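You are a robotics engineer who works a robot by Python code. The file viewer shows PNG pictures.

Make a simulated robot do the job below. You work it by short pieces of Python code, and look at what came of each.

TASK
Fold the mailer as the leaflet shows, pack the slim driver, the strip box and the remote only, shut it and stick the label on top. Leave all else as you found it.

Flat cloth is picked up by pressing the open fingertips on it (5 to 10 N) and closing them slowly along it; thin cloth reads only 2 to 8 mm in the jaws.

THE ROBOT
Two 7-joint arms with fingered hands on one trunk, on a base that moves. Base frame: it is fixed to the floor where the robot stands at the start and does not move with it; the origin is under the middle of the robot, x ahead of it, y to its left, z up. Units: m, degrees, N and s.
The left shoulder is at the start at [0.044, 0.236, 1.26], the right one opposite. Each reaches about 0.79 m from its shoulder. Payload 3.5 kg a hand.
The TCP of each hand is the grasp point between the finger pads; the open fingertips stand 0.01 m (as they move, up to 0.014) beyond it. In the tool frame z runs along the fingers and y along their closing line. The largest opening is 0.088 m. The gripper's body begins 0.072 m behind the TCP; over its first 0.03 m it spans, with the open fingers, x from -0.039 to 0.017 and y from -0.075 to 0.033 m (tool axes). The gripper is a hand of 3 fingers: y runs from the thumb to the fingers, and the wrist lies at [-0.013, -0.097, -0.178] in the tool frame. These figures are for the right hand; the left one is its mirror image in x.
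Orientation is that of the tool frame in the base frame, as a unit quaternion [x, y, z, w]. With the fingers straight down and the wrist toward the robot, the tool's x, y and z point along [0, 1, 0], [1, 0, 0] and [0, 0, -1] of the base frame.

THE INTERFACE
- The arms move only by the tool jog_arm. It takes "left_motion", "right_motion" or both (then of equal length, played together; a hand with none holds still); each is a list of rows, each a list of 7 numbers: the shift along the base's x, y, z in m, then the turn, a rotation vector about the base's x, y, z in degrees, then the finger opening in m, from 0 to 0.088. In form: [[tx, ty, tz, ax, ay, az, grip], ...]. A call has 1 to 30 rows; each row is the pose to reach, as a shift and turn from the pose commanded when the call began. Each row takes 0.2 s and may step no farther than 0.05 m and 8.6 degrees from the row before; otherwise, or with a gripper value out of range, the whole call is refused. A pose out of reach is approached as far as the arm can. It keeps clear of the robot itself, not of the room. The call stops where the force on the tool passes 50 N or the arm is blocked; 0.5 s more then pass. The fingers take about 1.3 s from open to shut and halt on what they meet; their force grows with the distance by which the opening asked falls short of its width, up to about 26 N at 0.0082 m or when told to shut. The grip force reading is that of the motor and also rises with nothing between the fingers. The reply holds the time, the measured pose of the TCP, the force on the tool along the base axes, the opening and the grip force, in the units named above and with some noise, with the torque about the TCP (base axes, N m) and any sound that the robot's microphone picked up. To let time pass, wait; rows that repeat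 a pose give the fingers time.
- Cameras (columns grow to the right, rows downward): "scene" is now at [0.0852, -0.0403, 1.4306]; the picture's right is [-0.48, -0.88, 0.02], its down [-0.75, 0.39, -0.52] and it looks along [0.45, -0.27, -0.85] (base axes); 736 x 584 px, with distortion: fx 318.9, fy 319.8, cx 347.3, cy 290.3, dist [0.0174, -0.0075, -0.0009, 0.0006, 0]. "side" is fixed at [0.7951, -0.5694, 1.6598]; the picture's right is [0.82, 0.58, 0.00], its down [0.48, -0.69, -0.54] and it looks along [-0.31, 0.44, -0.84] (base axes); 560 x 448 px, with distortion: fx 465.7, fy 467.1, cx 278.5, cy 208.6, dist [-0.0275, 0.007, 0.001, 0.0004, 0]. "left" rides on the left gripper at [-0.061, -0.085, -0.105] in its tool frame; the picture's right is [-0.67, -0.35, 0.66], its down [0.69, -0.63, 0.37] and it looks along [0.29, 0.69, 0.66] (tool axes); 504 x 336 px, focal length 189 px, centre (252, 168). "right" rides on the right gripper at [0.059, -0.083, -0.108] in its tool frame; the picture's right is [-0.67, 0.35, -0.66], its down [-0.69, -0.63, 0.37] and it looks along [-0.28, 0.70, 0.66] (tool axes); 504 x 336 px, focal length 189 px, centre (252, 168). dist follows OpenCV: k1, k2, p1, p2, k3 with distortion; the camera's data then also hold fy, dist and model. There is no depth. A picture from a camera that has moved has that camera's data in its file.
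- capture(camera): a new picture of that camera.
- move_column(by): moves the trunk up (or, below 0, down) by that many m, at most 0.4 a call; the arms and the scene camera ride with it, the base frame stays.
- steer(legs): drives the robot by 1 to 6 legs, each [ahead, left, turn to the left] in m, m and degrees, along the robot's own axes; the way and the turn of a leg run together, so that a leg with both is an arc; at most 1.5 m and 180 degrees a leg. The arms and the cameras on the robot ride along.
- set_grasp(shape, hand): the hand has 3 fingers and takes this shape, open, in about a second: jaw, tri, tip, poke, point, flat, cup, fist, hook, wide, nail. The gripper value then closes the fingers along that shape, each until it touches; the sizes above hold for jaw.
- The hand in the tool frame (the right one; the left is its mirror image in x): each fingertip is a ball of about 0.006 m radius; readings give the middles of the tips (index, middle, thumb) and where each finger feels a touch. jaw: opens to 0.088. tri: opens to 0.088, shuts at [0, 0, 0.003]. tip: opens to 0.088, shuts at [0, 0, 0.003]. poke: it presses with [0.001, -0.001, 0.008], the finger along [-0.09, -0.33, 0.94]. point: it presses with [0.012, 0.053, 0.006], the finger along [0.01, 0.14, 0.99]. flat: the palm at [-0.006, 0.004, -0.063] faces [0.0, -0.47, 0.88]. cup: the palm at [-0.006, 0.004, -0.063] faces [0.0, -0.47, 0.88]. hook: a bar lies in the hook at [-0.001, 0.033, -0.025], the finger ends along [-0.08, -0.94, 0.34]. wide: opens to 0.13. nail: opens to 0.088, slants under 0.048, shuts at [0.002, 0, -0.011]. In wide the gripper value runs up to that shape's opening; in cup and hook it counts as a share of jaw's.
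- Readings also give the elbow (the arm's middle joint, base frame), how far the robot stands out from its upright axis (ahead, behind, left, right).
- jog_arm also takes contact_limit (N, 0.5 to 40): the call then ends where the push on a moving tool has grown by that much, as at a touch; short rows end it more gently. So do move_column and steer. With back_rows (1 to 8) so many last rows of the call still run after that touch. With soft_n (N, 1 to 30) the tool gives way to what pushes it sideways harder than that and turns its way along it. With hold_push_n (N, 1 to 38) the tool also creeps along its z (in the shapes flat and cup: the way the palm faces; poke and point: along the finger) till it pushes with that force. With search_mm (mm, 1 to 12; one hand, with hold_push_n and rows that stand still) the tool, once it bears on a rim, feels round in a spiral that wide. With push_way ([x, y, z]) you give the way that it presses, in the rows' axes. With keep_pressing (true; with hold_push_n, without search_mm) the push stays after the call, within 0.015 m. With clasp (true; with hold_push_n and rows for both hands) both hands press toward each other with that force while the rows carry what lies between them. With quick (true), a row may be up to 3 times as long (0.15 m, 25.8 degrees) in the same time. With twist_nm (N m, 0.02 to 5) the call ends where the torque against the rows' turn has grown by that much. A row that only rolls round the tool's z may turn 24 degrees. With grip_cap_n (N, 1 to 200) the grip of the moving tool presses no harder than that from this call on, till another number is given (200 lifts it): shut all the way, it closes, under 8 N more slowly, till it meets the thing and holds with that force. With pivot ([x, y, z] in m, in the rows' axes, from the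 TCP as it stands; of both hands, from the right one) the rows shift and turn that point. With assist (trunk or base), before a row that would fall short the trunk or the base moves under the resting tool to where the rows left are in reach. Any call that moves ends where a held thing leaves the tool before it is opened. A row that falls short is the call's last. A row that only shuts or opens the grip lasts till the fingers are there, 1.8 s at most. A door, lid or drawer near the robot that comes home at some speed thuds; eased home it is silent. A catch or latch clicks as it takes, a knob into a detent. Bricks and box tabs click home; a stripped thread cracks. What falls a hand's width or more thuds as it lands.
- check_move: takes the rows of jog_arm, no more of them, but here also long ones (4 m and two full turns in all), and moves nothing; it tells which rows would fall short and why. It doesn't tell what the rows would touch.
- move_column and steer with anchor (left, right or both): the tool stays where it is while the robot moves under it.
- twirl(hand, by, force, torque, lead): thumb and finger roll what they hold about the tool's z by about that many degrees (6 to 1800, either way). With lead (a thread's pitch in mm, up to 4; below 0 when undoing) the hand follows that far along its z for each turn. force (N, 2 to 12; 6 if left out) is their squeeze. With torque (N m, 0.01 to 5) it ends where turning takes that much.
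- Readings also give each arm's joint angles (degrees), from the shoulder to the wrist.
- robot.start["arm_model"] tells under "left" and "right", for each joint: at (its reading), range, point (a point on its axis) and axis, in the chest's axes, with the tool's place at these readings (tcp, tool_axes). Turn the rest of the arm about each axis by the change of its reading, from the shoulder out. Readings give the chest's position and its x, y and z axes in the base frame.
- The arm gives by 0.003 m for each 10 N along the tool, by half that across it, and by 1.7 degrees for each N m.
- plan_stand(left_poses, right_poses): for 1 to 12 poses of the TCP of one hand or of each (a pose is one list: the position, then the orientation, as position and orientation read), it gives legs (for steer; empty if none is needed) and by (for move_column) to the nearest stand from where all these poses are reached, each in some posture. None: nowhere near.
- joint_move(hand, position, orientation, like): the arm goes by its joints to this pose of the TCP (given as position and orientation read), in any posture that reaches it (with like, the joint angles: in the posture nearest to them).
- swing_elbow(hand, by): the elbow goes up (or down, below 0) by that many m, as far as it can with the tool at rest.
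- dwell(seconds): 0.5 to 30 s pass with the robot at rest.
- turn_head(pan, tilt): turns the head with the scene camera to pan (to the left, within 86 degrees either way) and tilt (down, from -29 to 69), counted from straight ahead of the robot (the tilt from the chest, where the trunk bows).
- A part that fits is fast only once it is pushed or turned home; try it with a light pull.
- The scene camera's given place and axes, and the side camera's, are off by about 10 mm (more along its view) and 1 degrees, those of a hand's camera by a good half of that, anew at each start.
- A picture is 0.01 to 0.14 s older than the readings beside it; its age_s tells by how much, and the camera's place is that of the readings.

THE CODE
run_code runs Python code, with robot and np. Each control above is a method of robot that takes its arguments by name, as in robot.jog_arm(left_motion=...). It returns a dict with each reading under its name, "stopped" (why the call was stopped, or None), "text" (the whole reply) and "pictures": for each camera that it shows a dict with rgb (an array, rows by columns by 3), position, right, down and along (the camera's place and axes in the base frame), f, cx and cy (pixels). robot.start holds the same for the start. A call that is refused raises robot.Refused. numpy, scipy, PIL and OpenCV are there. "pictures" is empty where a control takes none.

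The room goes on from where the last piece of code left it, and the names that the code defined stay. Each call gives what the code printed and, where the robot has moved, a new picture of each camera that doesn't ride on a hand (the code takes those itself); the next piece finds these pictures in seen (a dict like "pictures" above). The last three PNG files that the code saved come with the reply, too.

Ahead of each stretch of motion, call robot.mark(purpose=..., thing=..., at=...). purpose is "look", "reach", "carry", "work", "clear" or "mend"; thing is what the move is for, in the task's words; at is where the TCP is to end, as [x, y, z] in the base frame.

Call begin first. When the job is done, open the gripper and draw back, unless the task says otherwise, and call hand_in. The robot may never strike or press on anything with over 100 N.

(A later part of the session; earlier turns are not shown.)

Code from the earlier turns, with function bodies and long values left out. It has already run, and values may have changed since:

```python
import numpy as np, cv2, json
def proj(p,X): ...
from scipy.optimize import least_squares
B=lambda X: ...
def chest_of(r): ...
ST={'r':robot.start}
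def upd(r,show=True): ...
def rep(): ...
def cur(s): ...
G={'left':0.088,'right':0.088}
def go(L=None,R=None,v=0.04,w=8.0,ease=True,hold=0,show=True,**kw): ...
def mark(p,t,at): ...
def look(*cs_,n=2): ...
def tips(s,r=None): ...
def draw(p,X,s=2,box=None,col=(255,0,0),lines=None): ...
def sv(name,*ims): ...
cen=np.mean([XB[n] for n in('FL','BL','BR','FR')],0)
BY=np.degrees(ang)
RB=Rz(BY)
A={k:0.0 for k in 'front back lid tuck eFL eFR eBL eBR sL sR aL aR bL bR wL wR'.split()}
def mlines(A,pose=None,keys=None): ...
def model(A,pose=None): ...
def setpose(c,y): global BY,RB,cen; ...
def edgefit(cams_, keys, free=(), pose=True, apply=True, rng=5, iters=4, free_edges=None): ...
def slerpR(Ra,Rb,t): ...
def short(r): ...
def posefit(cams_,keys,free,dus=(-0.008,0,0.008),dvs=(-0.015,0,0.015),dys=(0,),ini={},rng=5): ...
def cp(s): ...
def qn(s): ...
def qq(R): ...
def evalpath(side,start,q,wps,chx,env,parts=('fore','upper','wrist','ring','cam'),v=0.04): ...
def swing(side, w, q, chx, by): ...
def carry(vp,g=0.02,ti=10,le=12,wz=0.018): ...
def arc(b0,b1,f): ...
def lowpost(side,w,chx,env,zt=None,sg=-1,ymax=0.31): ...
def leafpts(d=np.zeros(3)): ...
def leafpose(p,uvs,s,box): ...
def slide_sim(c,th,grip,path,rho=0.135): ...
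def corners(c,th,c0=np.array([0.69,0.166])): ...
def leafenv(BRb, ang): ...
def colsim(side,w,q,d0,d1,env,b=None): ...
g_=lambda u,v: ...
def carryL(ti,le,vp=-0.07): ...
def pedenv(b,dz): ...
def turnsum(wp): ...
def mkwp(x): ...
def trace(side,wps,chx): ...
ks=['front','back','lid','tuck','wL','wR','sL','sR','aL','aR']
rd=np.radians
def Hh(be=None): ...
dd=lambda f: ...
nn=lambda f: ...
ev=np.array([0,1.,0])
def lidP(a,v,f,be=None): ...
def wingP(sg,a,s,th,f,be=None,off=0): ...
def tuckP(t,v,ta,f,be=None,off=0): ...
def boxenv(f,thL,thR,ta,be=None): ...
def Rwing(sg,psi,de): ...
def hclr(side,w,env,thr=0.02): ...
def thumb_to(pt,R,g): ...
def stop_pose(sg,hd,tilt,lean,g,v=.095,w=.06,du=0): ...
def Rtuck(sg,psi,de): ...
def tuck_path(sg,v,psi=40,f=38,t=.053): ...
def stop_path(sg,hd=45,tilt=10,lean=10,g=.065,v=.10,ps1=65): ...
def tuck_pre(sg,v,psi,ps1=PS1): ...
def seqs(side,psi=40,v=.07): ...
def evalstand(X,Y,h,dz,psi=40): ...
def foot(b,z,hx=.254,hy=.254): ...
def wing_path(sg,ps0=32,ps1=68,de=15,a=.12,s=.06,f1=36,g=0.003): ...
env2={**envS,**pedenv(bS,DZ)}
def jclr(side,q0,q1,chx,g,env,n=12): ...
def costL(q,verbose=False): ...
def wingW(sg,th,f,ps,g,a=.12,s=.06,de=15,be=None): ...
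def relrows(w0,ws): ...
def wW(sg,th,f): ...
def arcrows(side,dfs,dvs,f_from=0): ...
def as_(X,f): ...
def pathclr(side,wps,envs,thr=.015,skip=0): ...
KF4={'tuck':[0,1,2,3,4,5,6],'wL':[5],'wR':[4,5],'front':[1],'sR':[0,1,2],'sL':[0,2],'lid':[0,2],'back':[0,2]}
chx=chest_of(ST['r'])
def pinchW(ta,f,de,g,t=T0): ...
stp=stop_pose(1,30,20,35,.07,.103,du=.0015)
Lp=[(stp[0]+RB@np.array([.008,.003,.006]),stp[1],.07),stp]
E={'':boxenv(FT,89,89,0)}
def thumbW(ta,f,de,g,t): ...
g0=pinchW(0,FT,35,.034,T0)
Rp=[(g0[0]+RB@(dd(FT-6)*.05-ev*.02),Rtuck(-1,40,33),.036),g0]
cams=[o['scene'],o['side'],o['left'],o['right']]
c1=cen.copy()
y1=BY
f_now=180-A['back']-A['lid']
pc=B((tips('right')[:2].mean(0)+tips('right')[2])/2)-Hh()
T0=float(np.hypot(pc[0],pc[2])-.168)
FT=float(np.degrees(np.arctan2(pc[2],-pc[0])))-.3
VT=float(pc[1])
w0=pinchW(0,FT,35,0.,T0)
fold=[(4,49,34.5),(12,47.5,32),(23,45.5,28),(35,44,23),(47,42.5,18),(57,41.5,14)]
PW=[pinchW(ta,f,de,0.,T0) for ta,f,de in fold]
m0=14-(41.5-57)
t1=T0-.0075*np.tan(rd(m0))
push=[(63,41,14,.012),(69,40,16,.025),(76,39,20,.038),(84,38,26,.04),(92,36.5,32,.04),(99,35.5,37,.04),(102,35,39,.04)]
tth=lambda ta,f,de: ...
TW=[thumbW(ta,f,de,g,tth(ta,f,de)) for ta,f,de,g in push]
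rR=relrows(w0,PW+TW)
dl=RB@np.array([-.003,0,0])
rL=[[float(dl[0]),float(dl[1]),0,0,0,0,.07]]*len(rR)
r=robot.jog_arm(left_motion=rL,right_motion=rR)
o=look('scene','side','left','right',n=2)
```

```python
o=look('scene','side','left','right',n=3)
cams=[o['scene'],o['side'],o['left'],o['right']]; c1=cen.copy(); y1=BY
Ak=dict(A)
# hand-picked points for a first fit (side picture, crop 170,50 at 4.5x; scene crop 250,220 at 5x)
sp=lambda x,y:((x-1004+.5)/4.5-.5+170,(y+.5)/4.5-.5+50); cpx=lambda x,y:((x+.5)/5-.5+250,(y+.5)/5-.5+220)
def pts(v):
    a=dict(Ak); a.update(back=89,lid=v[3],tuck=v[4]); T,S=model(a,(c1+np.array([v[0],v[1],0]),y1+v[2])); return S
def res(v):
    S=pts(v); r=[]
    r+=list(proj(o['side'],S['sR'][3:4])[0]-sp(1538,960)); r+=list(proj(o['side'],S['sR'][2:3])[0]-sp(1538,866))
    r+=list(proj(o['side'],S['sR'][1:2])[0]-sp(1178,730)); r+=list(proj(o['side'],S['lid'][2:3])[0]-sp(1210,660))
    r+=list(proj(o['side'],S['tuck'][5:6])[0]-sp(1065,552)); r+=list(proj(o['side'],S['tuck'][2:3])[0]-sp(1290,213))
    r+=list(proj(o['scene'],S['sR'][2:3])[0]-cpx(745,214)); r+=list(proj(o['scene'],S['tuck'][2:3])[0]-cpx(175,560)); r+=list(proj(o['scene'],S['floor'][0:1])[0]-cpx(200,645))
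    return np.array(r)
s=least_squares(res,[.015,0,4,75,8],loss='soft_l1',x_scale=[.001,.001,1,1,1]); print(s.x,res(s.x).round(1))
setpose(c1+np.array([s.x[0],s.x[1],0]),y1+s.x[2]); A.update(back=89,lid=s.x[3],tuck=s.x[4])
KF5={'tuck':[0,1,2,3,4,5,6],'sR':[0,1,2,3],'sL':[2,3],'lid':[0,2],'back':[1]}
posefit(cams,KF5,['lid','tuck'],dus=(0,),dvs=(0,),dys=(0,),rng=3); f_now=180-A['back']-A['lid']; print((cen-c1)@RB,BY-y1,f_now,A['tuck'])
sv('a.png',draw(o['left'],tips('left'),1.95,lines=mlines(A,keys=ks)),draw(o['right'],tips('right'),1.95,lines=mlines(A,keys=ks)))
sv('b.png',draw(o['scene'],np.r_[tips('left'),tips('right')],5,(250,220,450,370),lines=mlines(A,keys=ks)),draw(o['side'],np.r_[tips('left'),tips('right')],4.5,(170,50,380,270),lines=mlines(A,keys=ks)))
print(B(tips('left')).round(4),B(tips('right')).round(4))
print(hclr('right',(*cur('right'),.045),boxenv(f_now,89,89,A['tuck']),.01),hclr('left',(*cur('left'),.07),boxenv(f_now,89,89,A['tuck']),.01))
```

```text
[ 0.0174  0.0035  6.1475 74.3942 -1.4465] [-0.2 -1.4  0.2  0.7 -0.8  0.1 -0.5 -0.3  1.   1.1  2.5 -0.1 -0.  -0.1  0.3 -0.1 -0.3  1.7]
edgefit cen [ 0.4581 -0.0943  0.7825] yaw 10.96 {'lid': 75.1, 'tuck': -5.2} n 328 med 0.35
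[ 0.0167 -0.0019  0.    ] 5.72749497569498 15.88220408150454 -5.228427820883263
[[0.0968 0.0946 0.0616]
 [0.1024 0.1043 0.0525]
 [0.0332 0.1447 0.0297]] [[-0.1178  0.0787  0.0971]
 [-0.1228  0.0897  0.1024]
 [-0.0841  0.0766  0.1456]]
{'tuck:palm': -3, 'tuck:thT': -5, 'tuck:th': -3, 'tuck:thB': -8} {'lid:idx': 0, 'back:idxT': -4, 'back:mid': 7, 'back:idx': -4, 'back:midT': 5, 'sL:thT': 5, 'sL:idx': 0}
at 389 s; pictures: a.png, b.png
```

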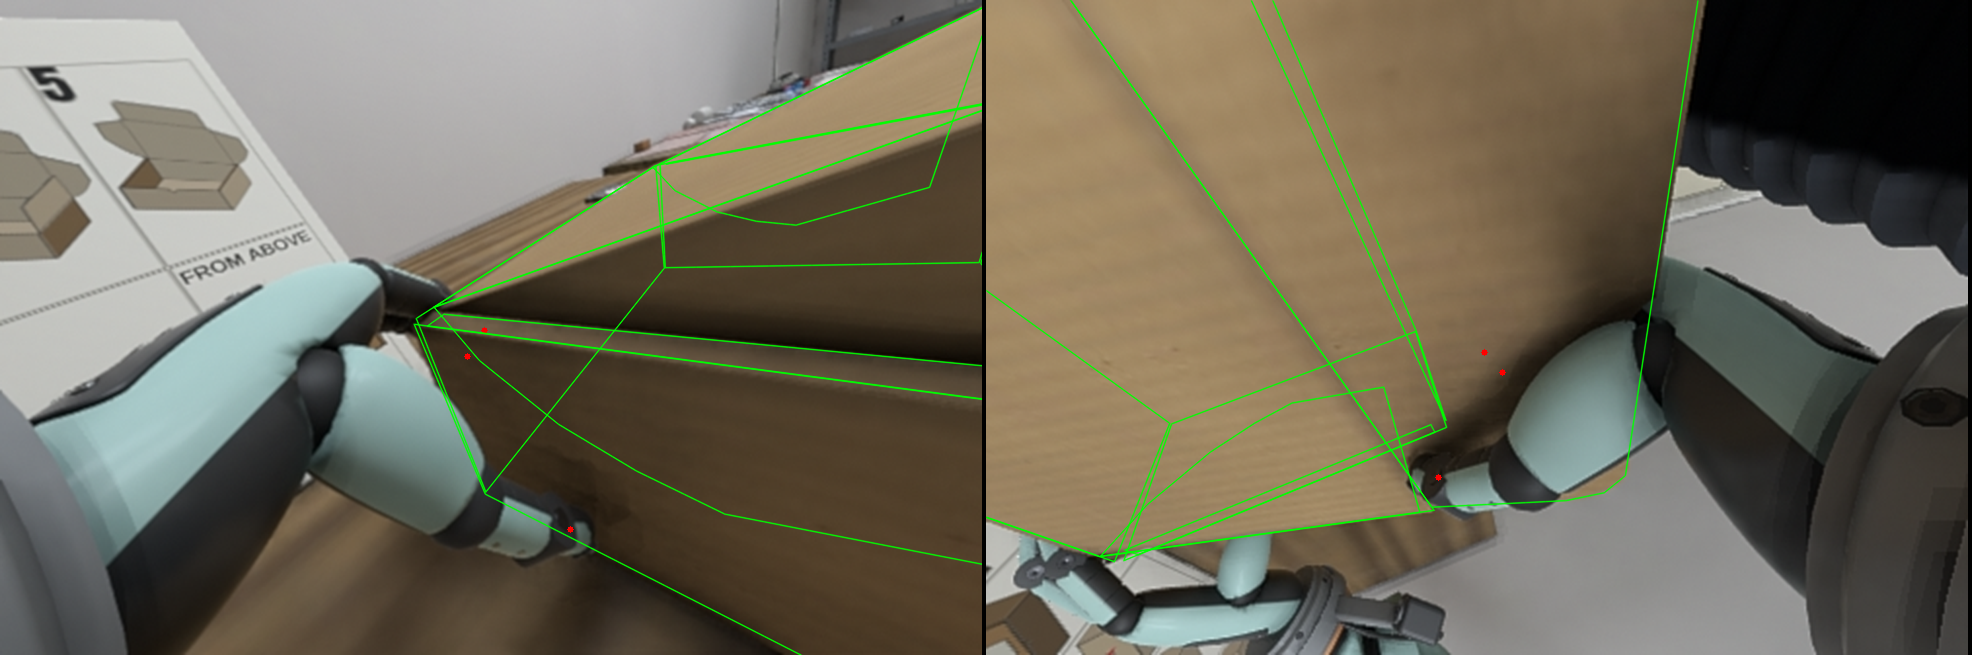

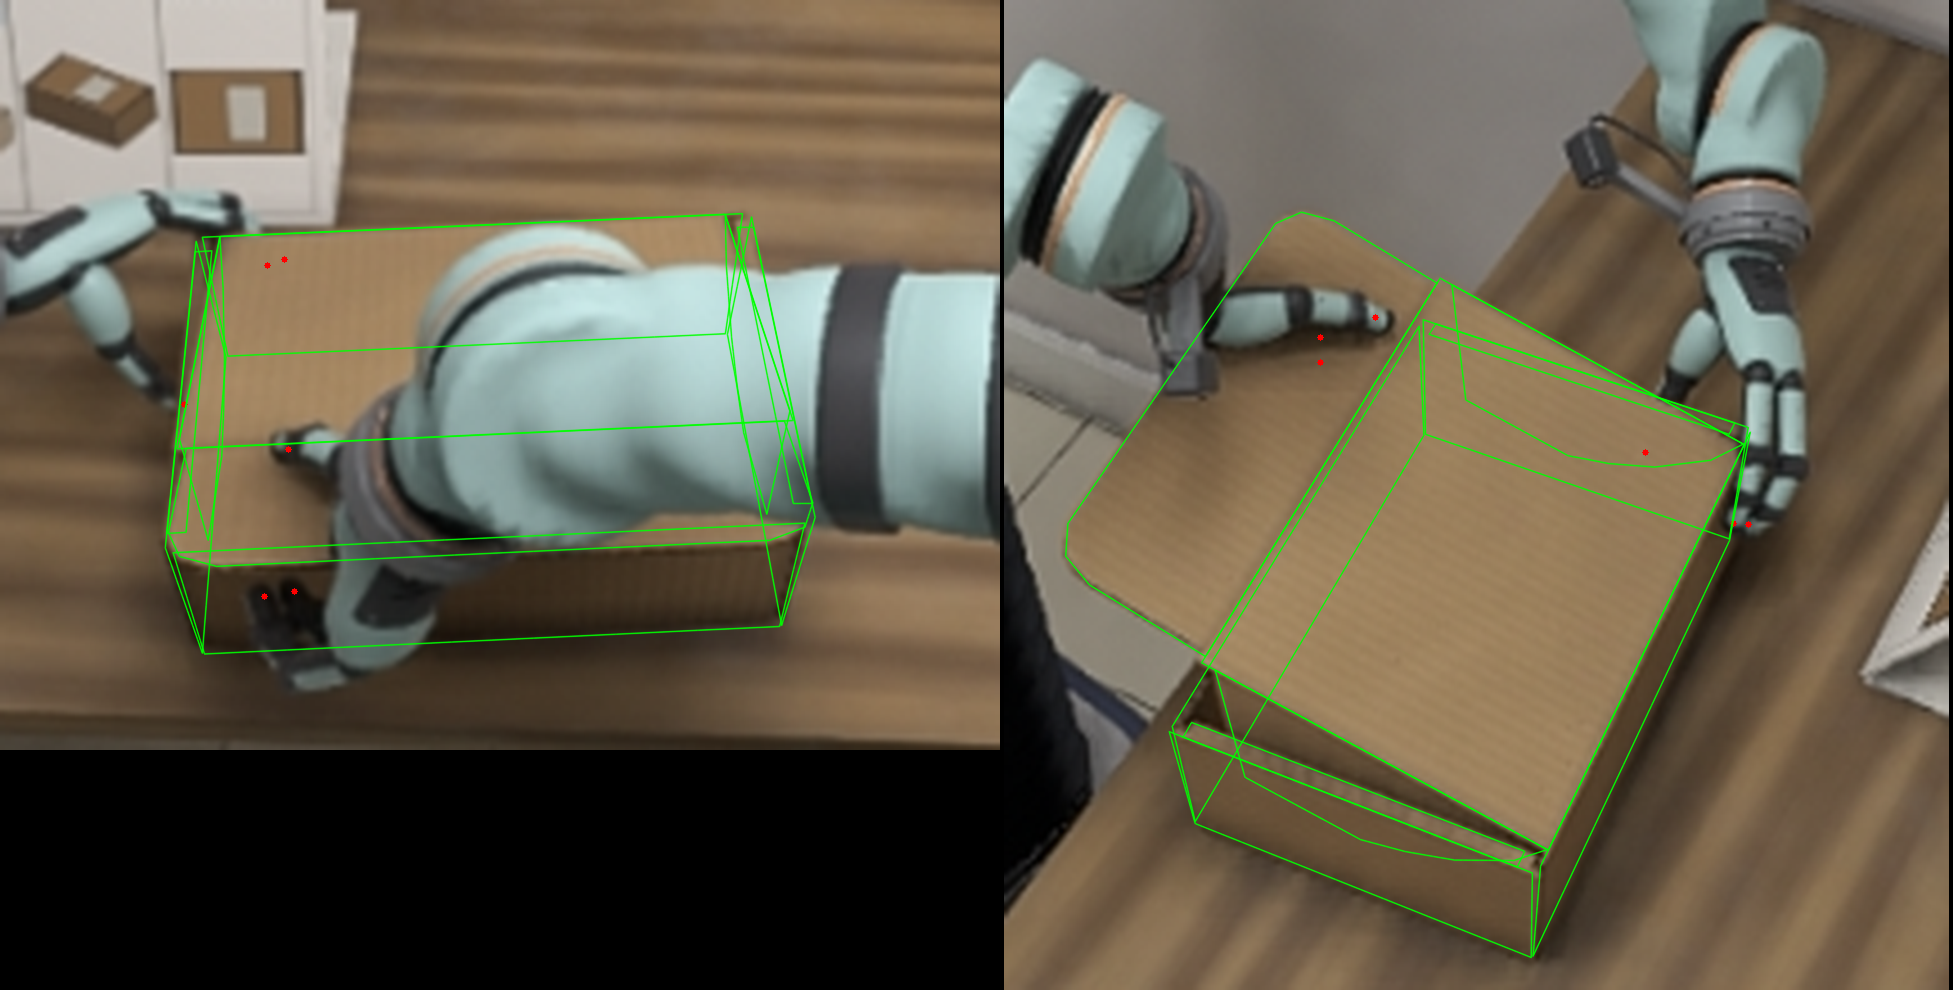

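```python
chx=chest_of(ST['r']); pl_,Rl_=cur('left'); print('left touch',B(pl_+Rl_@np.array([-0.0078,0.0359,-0.0308])).round(4))
VT=.09
def pinchW(ta,f,de,g,t=.056,psi=38):
    R=Rtuck(-1,psi,de); return (tuckP(t,VT,ta,f,off=.0012)-R[:,2]*.003,R,g)
wr=cp('right')
Rp=[(wr[0]+RB@(dd(18)*.014+np.array([0,.002,.012])),slerpR(wr[1],Rtuck(-1,38,3),.15),.055),pinchW(0,23,16,.062,.035),pinchW(0,23,4,.062,.056)]
for f in(16,20,24,28,31):
    print(f,[{k:v for k,v in hclr('right',w,boxenv(f,89,89,0),.008).items()} for w in Rp])
fold=[(0,23,4),(15,21,3),(30,25,1),(45,30,-2),(60,35,-5),(75,40,-8),(90,45,-10)]
PW=[pinchW(ta,f,de,.003) for ta,f,de in fold]
for (ta,f,de),w in zip(fold,PW): print(ta,f,'mism',de-(f-ta),B(w[0]).round(3),hclr('right',w,boxenv(f,89,89,ta),.012))
print(evalpath('right',wr,qn('right'),Rp+PW,chx,env2)[1:])
```

```text
left touch [0.0914 0.119  0.0866]
16 [{'tuck:thB': 7}, {'tuck:idxT': 3, 'tuck:palm': 2, 'tuck:mid': -2, 'tuck:idx': -5, 'tuck:midT': 3}, {'tuck:idxT': -1, 'tuck:mid': 5, 'tuck:idx': 0, 'tuck:midT': 1}]
20 [{'tuck:thT': -1, 'tuck:th': -3, 'tuck:thB': -8}, {'tuck:palm': 5}, {}]
24 [{'tuck:thT': 0, 'tuck:th': -4, 'tuck:thB': -6}, {'tuck:thB': 0}, {}]
28 [{}, {'tuck:th': -6, 'tuck:thB': -9}, {'tuck:thT': 8, 'tuck:th': -1}]
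31 [{'tuck:cam': 1}, {'tuck:thT': 1, 'tuck:th': -10, 'tuck:thB': -5}, {'tuck:thT': -5, 'tuck:th': -4}]
0 23 mism -19 [-0.119  0.088  0.176] {'tuck:idxT': -3, 'tuck:mid': 12, 'tuck:thT': 2, 'tuck:th': 2, 'tuck:thB': 9, 'tuck:idx': 6, 'tuck:midT': 0}
15 21 mism -3 [-0.125  0.088  0.155] {'tuck:idxT': -1, 'tuck:mid': 9, 'tuck:thT': 2, 'tuck:th': 6, 'tuck:idx': 5, 'tuck:midT': -1}
30 25 mism 6 [-0.121  0.088  0.155] {'tuck:idxT': -1, 'tuck:mid': 6, 'tuck:thT': 2, 'tuck:th': 8, 'tuck:idx': 4, 'tuck:midT': -2}
45 30 mism 13 [-0.113  0.088  0.158] {'tuck:idxT': -1, 'tuck:mid': 4, 'tuck:thT': 2, 'tuck:th': 9, 'tuck:idx': 3, 'tuck:midT': -3}
60 35 mism 20 [-0.102  0.088  0.161] {'tuck:idxT': -1, 'tuck:mid': 2, 'tuck:thT': 2, 'tuck:th': 10, 'tuck:idx': 2, 'tuck:midT': -4}
75 40 mism 27 [-0.088  0.088  0.164] {'tuck:idxT': -1, 'tuck:mid': -1, 'tuck:thT': 1, 'tuck:th': 11, 'tuck:idx': 0, 'tuck:midT': -5}
90 45 mism 35 [-0.072  0.088  0.167] {'tuck:idxT': -1, 'tuck:mid': -4, 'tuck:thT': 1, 'tuck:th': 11, 'tuck:idx': -3, 'tuck:midT': -6}
(array([ 67.4592,  14.646 , -87.5829,  92.4084,  14.707 , -51.9558, -94.7421]), {'jm': 37, 'miss': 0.0, 'clr': (83, 'ped1:wrist'), 'dq': 12, 'ez': (1.1, 1.16)})
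at 389 s; pictures: none, as the robot has not moved
```

```python
Rp=[Rp[0],pinchW(0,21.5,17,.062,.036),pinchW(0,22.5,4,.062,.056)]
mark('mend','mailer tuck flap',Rp[-1][0])
r=go(R=Rp,v=.02,w=6)
o=look('scene','side','left','right',n=2); cams=[o['scene'],o['side'],o['left'],o['right']]; c1=cen.copy(); y1=BY
def multifit(cams,K,free,inis,**kw):
    import io,contextlib
    Ak=dict(A); out=[]
    for ini in inis:
        A.update(Ak); A.update(ini); b_=io.StringIO()
        with contextlib.redirect_stdout(b_): a_,ps_=edgefit(cams,K,free=free,apply=False,**kw)
        s_=b_.getvalue(); out.append((int(s_.split(' n ')[1].split()[0])/(0.3+float(s_.split('med')[1])),a_,ps_,s_.strip()))
    out.sort(key=lambda x:-x[0]); A.update(out[0][1]); setpose(*out[0][2]); print(out[0][3],'phi %.1f'%(180-A['back']-A['lid']))
multifit(cams,KF5,['lid','tuck'],[dict(lid=l,tuck=t) for l in(74,71,68,65,62) for t in(0,8)],rng=4); print((cen-c1)@RB,BY-y1)
def showall():
    sv('a.png',draw(o['left'],tips('left'),1.95,lines=mlines(A,keys=ks)),draw(o['right'],tips('right'),1.95,lines=mlines(A,keys=ks)))
    sv('b.png',draw(o['scene'],np.r_[tips('left'),tips('right')],5,(250,220,450,370),lines=mlines(A,keys=ks)),draw(o['side'],np.r_[tips('left'),tips('right')],4.5,(160,50,370,280),lines=mlines(A,keys=ks)))
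    print(B(tips('left')).round(4),B(tips('right')).round(4))
showall()
```

```text
t 391.6 stopped: None
  l p [0.4997 0.0386 0.8264] box [0.0661 0.1226 0.0439] F [0.2, -0.4, 0.1] M [0.01, -0.01, -0.01] w 0.0703 gf 0.0 
     q [66.9, 46.9, -120.5, 49.1, 41.2, 53.6, 61.9] el [0.2251, 0.1962, 1.1391]
  r p [ 0.3246 -0.0311  0.957 ] box [-0.1191  0.0875  0.1745] F [-0.1, -0.3, 0.7] M [0.01, -0.03, 0.0] w 0.0618 gf 0.0 
     q [73.4, 18.1, -87.2, 104.1, 38.6, -60.4, -94.2] el [0.2158, -0.437, 1.1302]
  > right joints allow a turn about the tool's z of: [350.0, -200.0]
  > stops so far: 2
edgefit cen [ 0.4506 -0.0931  0.7825] yaw 11.11 {'lid': 67.6, 'tuck': 8.2} n 329 med 0.29 phi 23.4
[-0.0071  0.0027  0.    ] 0.1466966805712211
[[0.1012 0.0922 0.0589]
 [0.1101 0.1003 0.0501]
 [0.0414 0.1415 0.027 ]] [[-0.1086  0.0821  0.1367]
 [-0.1183  0.0953  0.1375]
 [-0.1059  0.0877  0.2119]]
at 392 s; pictures: scene, side, a.png, b.png
```

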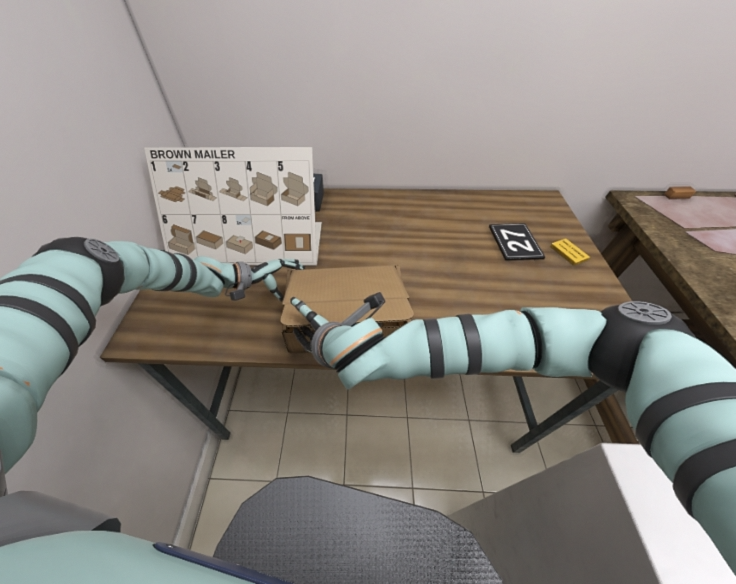

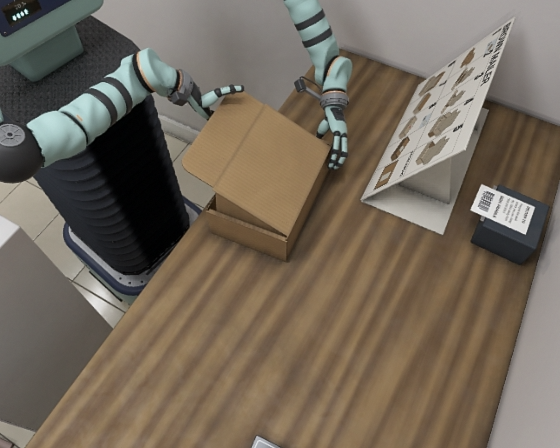

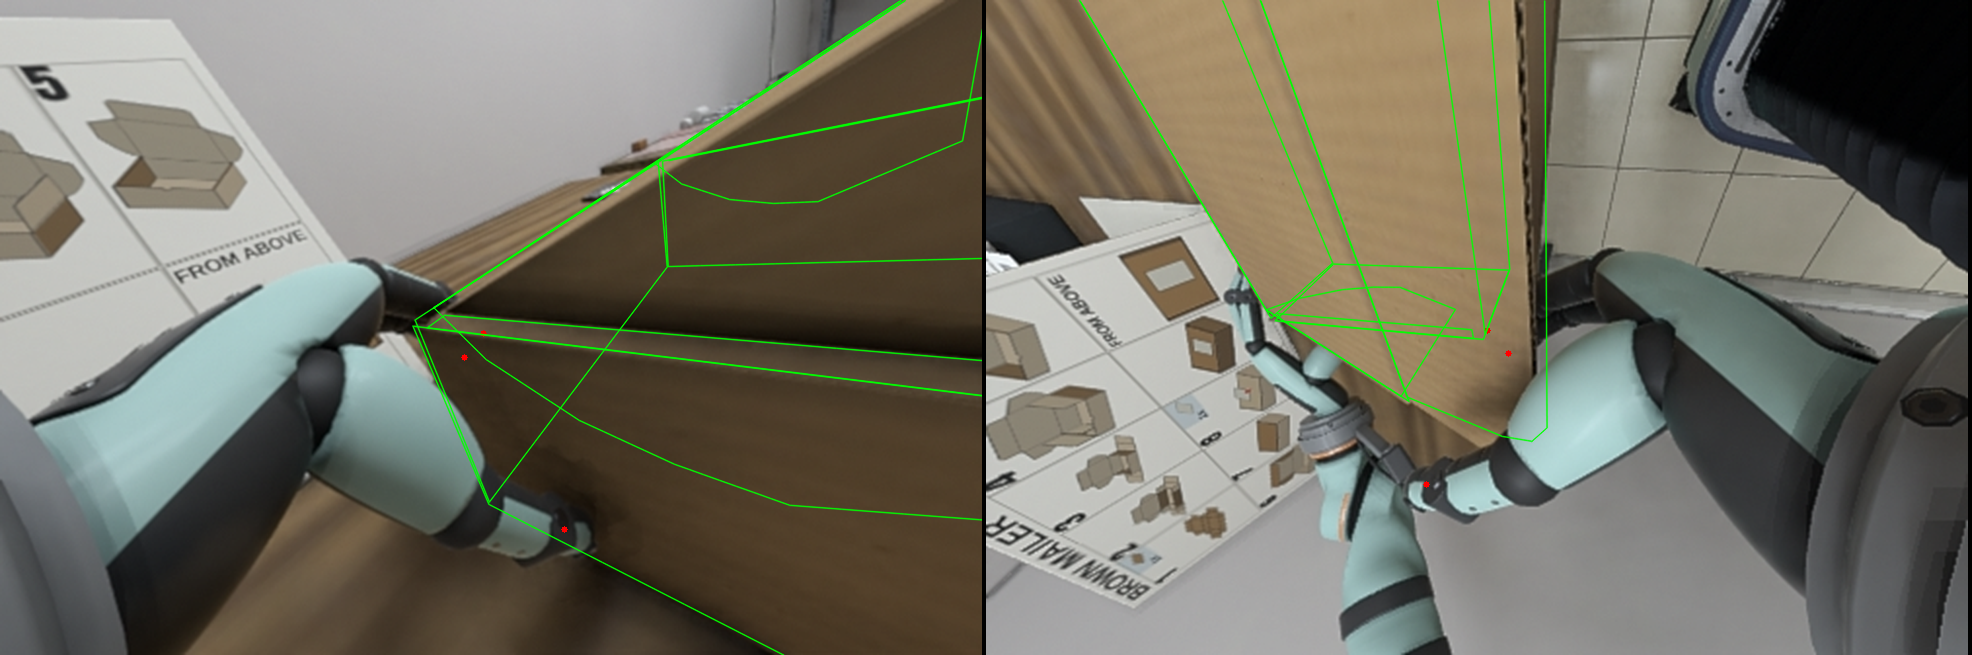

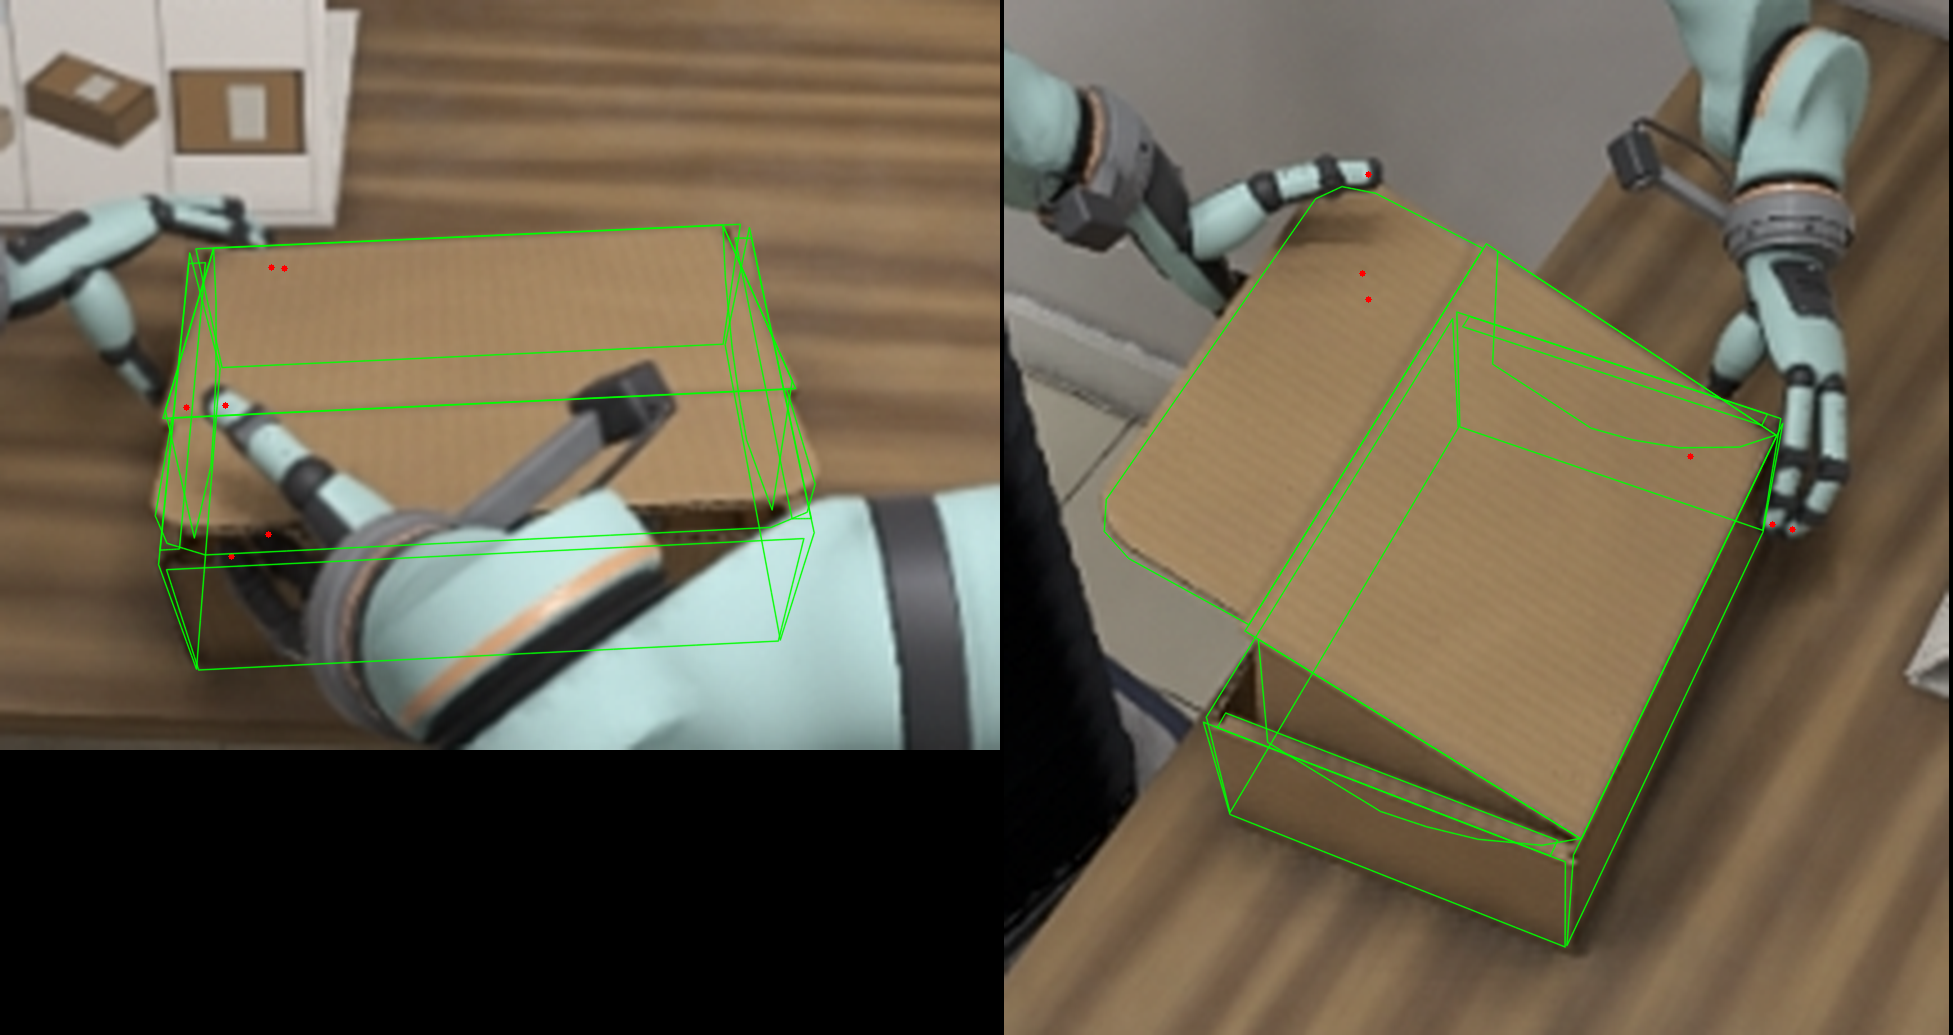

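```python
setpose(cen+RB@np.array([.002,-.002,0]),BY)
KF5={'tuck':[0,1,2,3,4,5,6],'sR':[0,1,2,3],'sL':[2,3],'lid':[0,2,3],'back':[1],'wR':[5],'floor':[1,2]}
multifit(cams,KF5,['lid','tuck','back'],[dict(lid=l,tuck=t) for l in(68.5,67.5,66.5) for t in(-2,1)],rng=3); print((cen-c1)@RB,BY-y1)
showall()
```

```text
edgefit cen [ 0.4522 -0.0929  0.7825] yaw 11.15 {'lid': 66.4, 'tuck': -0.5, 'back': 90.2} n 503 med 0.27 phi 23.4
[-0.0055  0.0025  0.    ] 0.1917000894372265
[[0.0997 0.0923 0.0589]
 [0.1085 0.1003 0.0501]
 [0.0399 0.1416 0.027 ]] [[-0.1102  0.0823  0.1367]
 [-0.1198  0.0956  0.1375]
 [-0.1075  0.0879  0.2119]]
at 392 s; pictures: a.png, b.png
```

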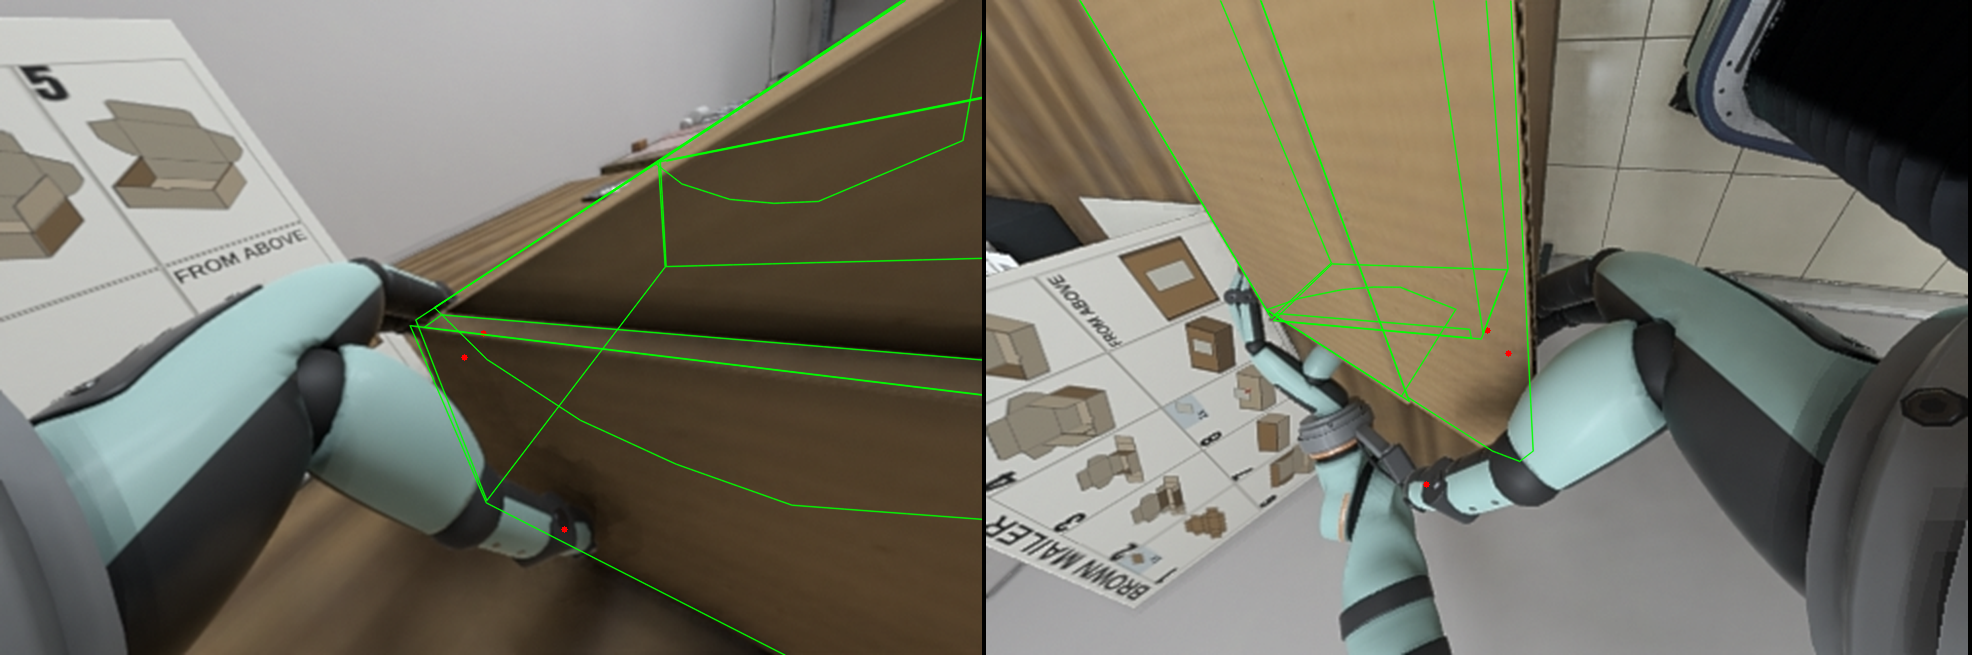

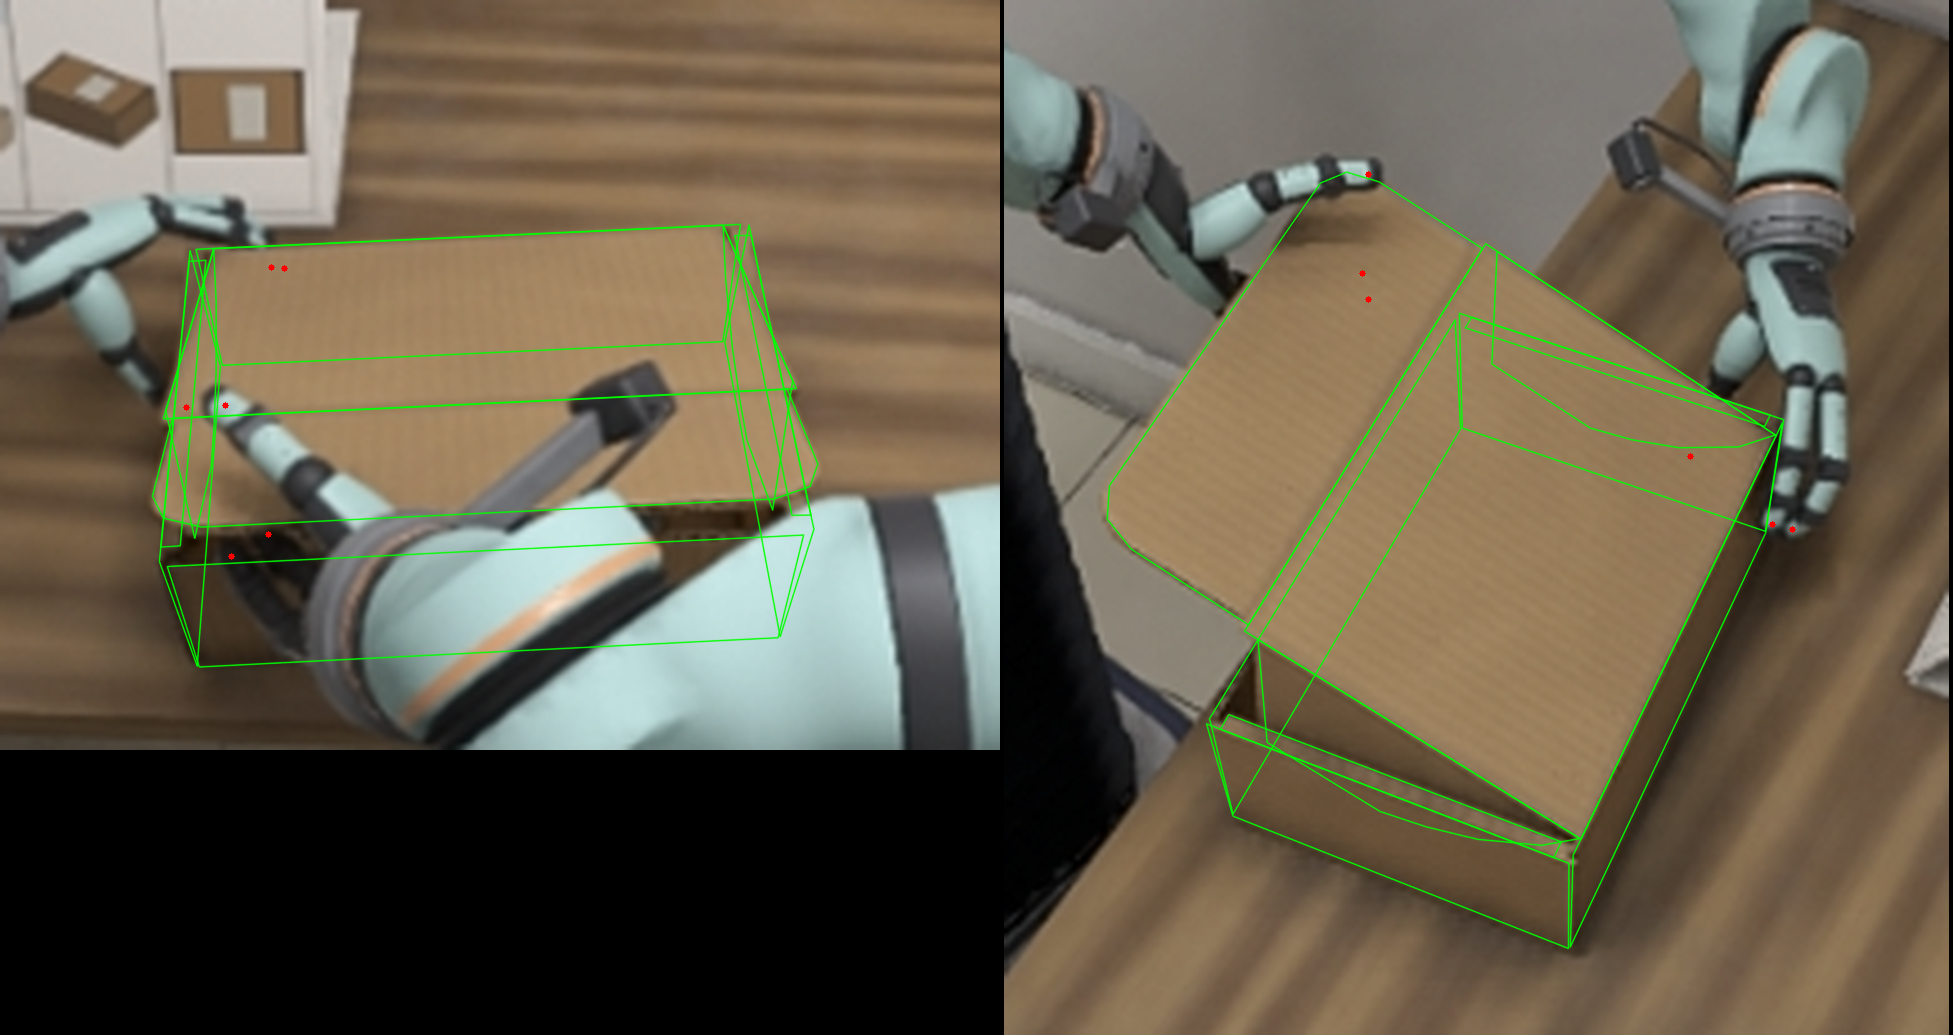

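```python
A['tuck']=0; VT=.091
w1=pinchW(0,23.2,3,.04,.056)
mark('mend','mailer tuck flap',w1[0])
r=go(R=[w1],v=.02,show=False,ease=False)
r=robot.jog_arm(right_motion=[[0,0,0,0,0,0,0.]],grip_cap_n=18); G['right']=0.; upd(r,False)
print(r['right_width'],r['right_gripper_force'],r['right_force'],r.get('right_touch'))
pc=B((tips('right')[:2].mean(0)+tips('right')[2])/2)-Hh(); T0=float(np.hypot(pc[0],pc[2])-.168); FT=float(np.degrees(np.arctan2(pc[2],-pc[0])))-.3; print(T0,FT,pc[1])
if r['right_width']<.006 and r['right_gripper_force']>10:
    w0=pinchW(0,FT,3,0.,T0)
    fold=[(8,22.5,2,0),(17,22,1,.001),(27,23.5,0,.0025),(37,26,-1,.004),(45,28.5,-2,.004)]
    PW=[pinchW(ta,f,de,0.,T0) for ta,f,de,_ in fold]; PW=[(w[0]+RB@np.array([x[3],0,0]),w[1],w[2]) for w,x in zip(PW,fold)]
    mark('work','mailer tuck flap',PW[-1][0])
    r=robot.jog_arm(right_motion=relrows(w0,PW)); upd(r,False); rep(); wlast=PW[-1]
o=look('scene','side','left','right',n=2); cams=[o['scene'],o['side'],o['left'],o['right']]; c1=cen.copy(); y1=BY
setpose(cen+RB@np.array([.004,0,0]),BY)
multifit(cams,KF5,['lid','tuck'],[dict(lid=90-f,tuck=t) for f,t in[(28.5,45),(27,38),(25,30),(30,50),(22,20)]],rng=4); print((cen-c1)@RB,BY-y1)
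showall()
```

```text
0.0 18.1 [-1.3, 0.5, -0.9] [[0.0067, 0.0008, 0.0048], [-0.0078, -0.0033, 0.0024], [0.0005, -0.0049, 0.0014]]
0.055495149500027596 23.87649285640002 0.0917856322057281
t 396.1 stopped: None
  l p [0.5005 0.0383 0.8283] box [0.0728 0.1194 0.0458] F [8.5, 2.6, -0.4] M [-0.09, 0.3, 0.08] w 0.0696 gf 0.1 
     q [67.0, 46.6, -120.9, 48.3, 41.0, 53.9, 62.9] el [0.2266, 0.1953, 1.1394]
  r p [ 0.32   -0.0277  0.9339] box [-0.1171  0.0896  0.1514] F [-10.6, -2.0, 3.3] M [0.03, 0.06, 0.01] w 0.0 gf 17.9 
     q [67.1, 15.9, -89.4, 101.5, 24.0, -59.7, -91.8] el [0.2016, -0.435, 1.0943]
  > left_touch: [[-0.0086, 0.036, -0.0321], -, -]
  > right_touch: [[0.0052, 0.0006, 0.0037], [-0.0089, -0.0025, 0.0017], [0.0003, -0.0038, 0.0022]]
  > right joints allow a turn about the tool's z of: [350.0, -200.0]
  > stops so far: 2
edgefit cen [ 0.4616 -0.0917  0.7825] yaw 10.83 {'lid': 70.9, 'tuck': 6.8} n 491 med 0.29 phi 18.9
[ 0.0094 -0.0005  0.    ] -0.32183946043480205
[[0.0934 0.0925 0.0618]
 [0.0995 0.1013 0.0517]
 [0.0301 0.1417 0.0292]] [[-0.1206  0.088   0.1493]
 [-0.1321  0.0979  0.1507]
 [-0.1256  0.091   0.1595]]
at 396 s; pictures: scene, side, a.png, b.png
```

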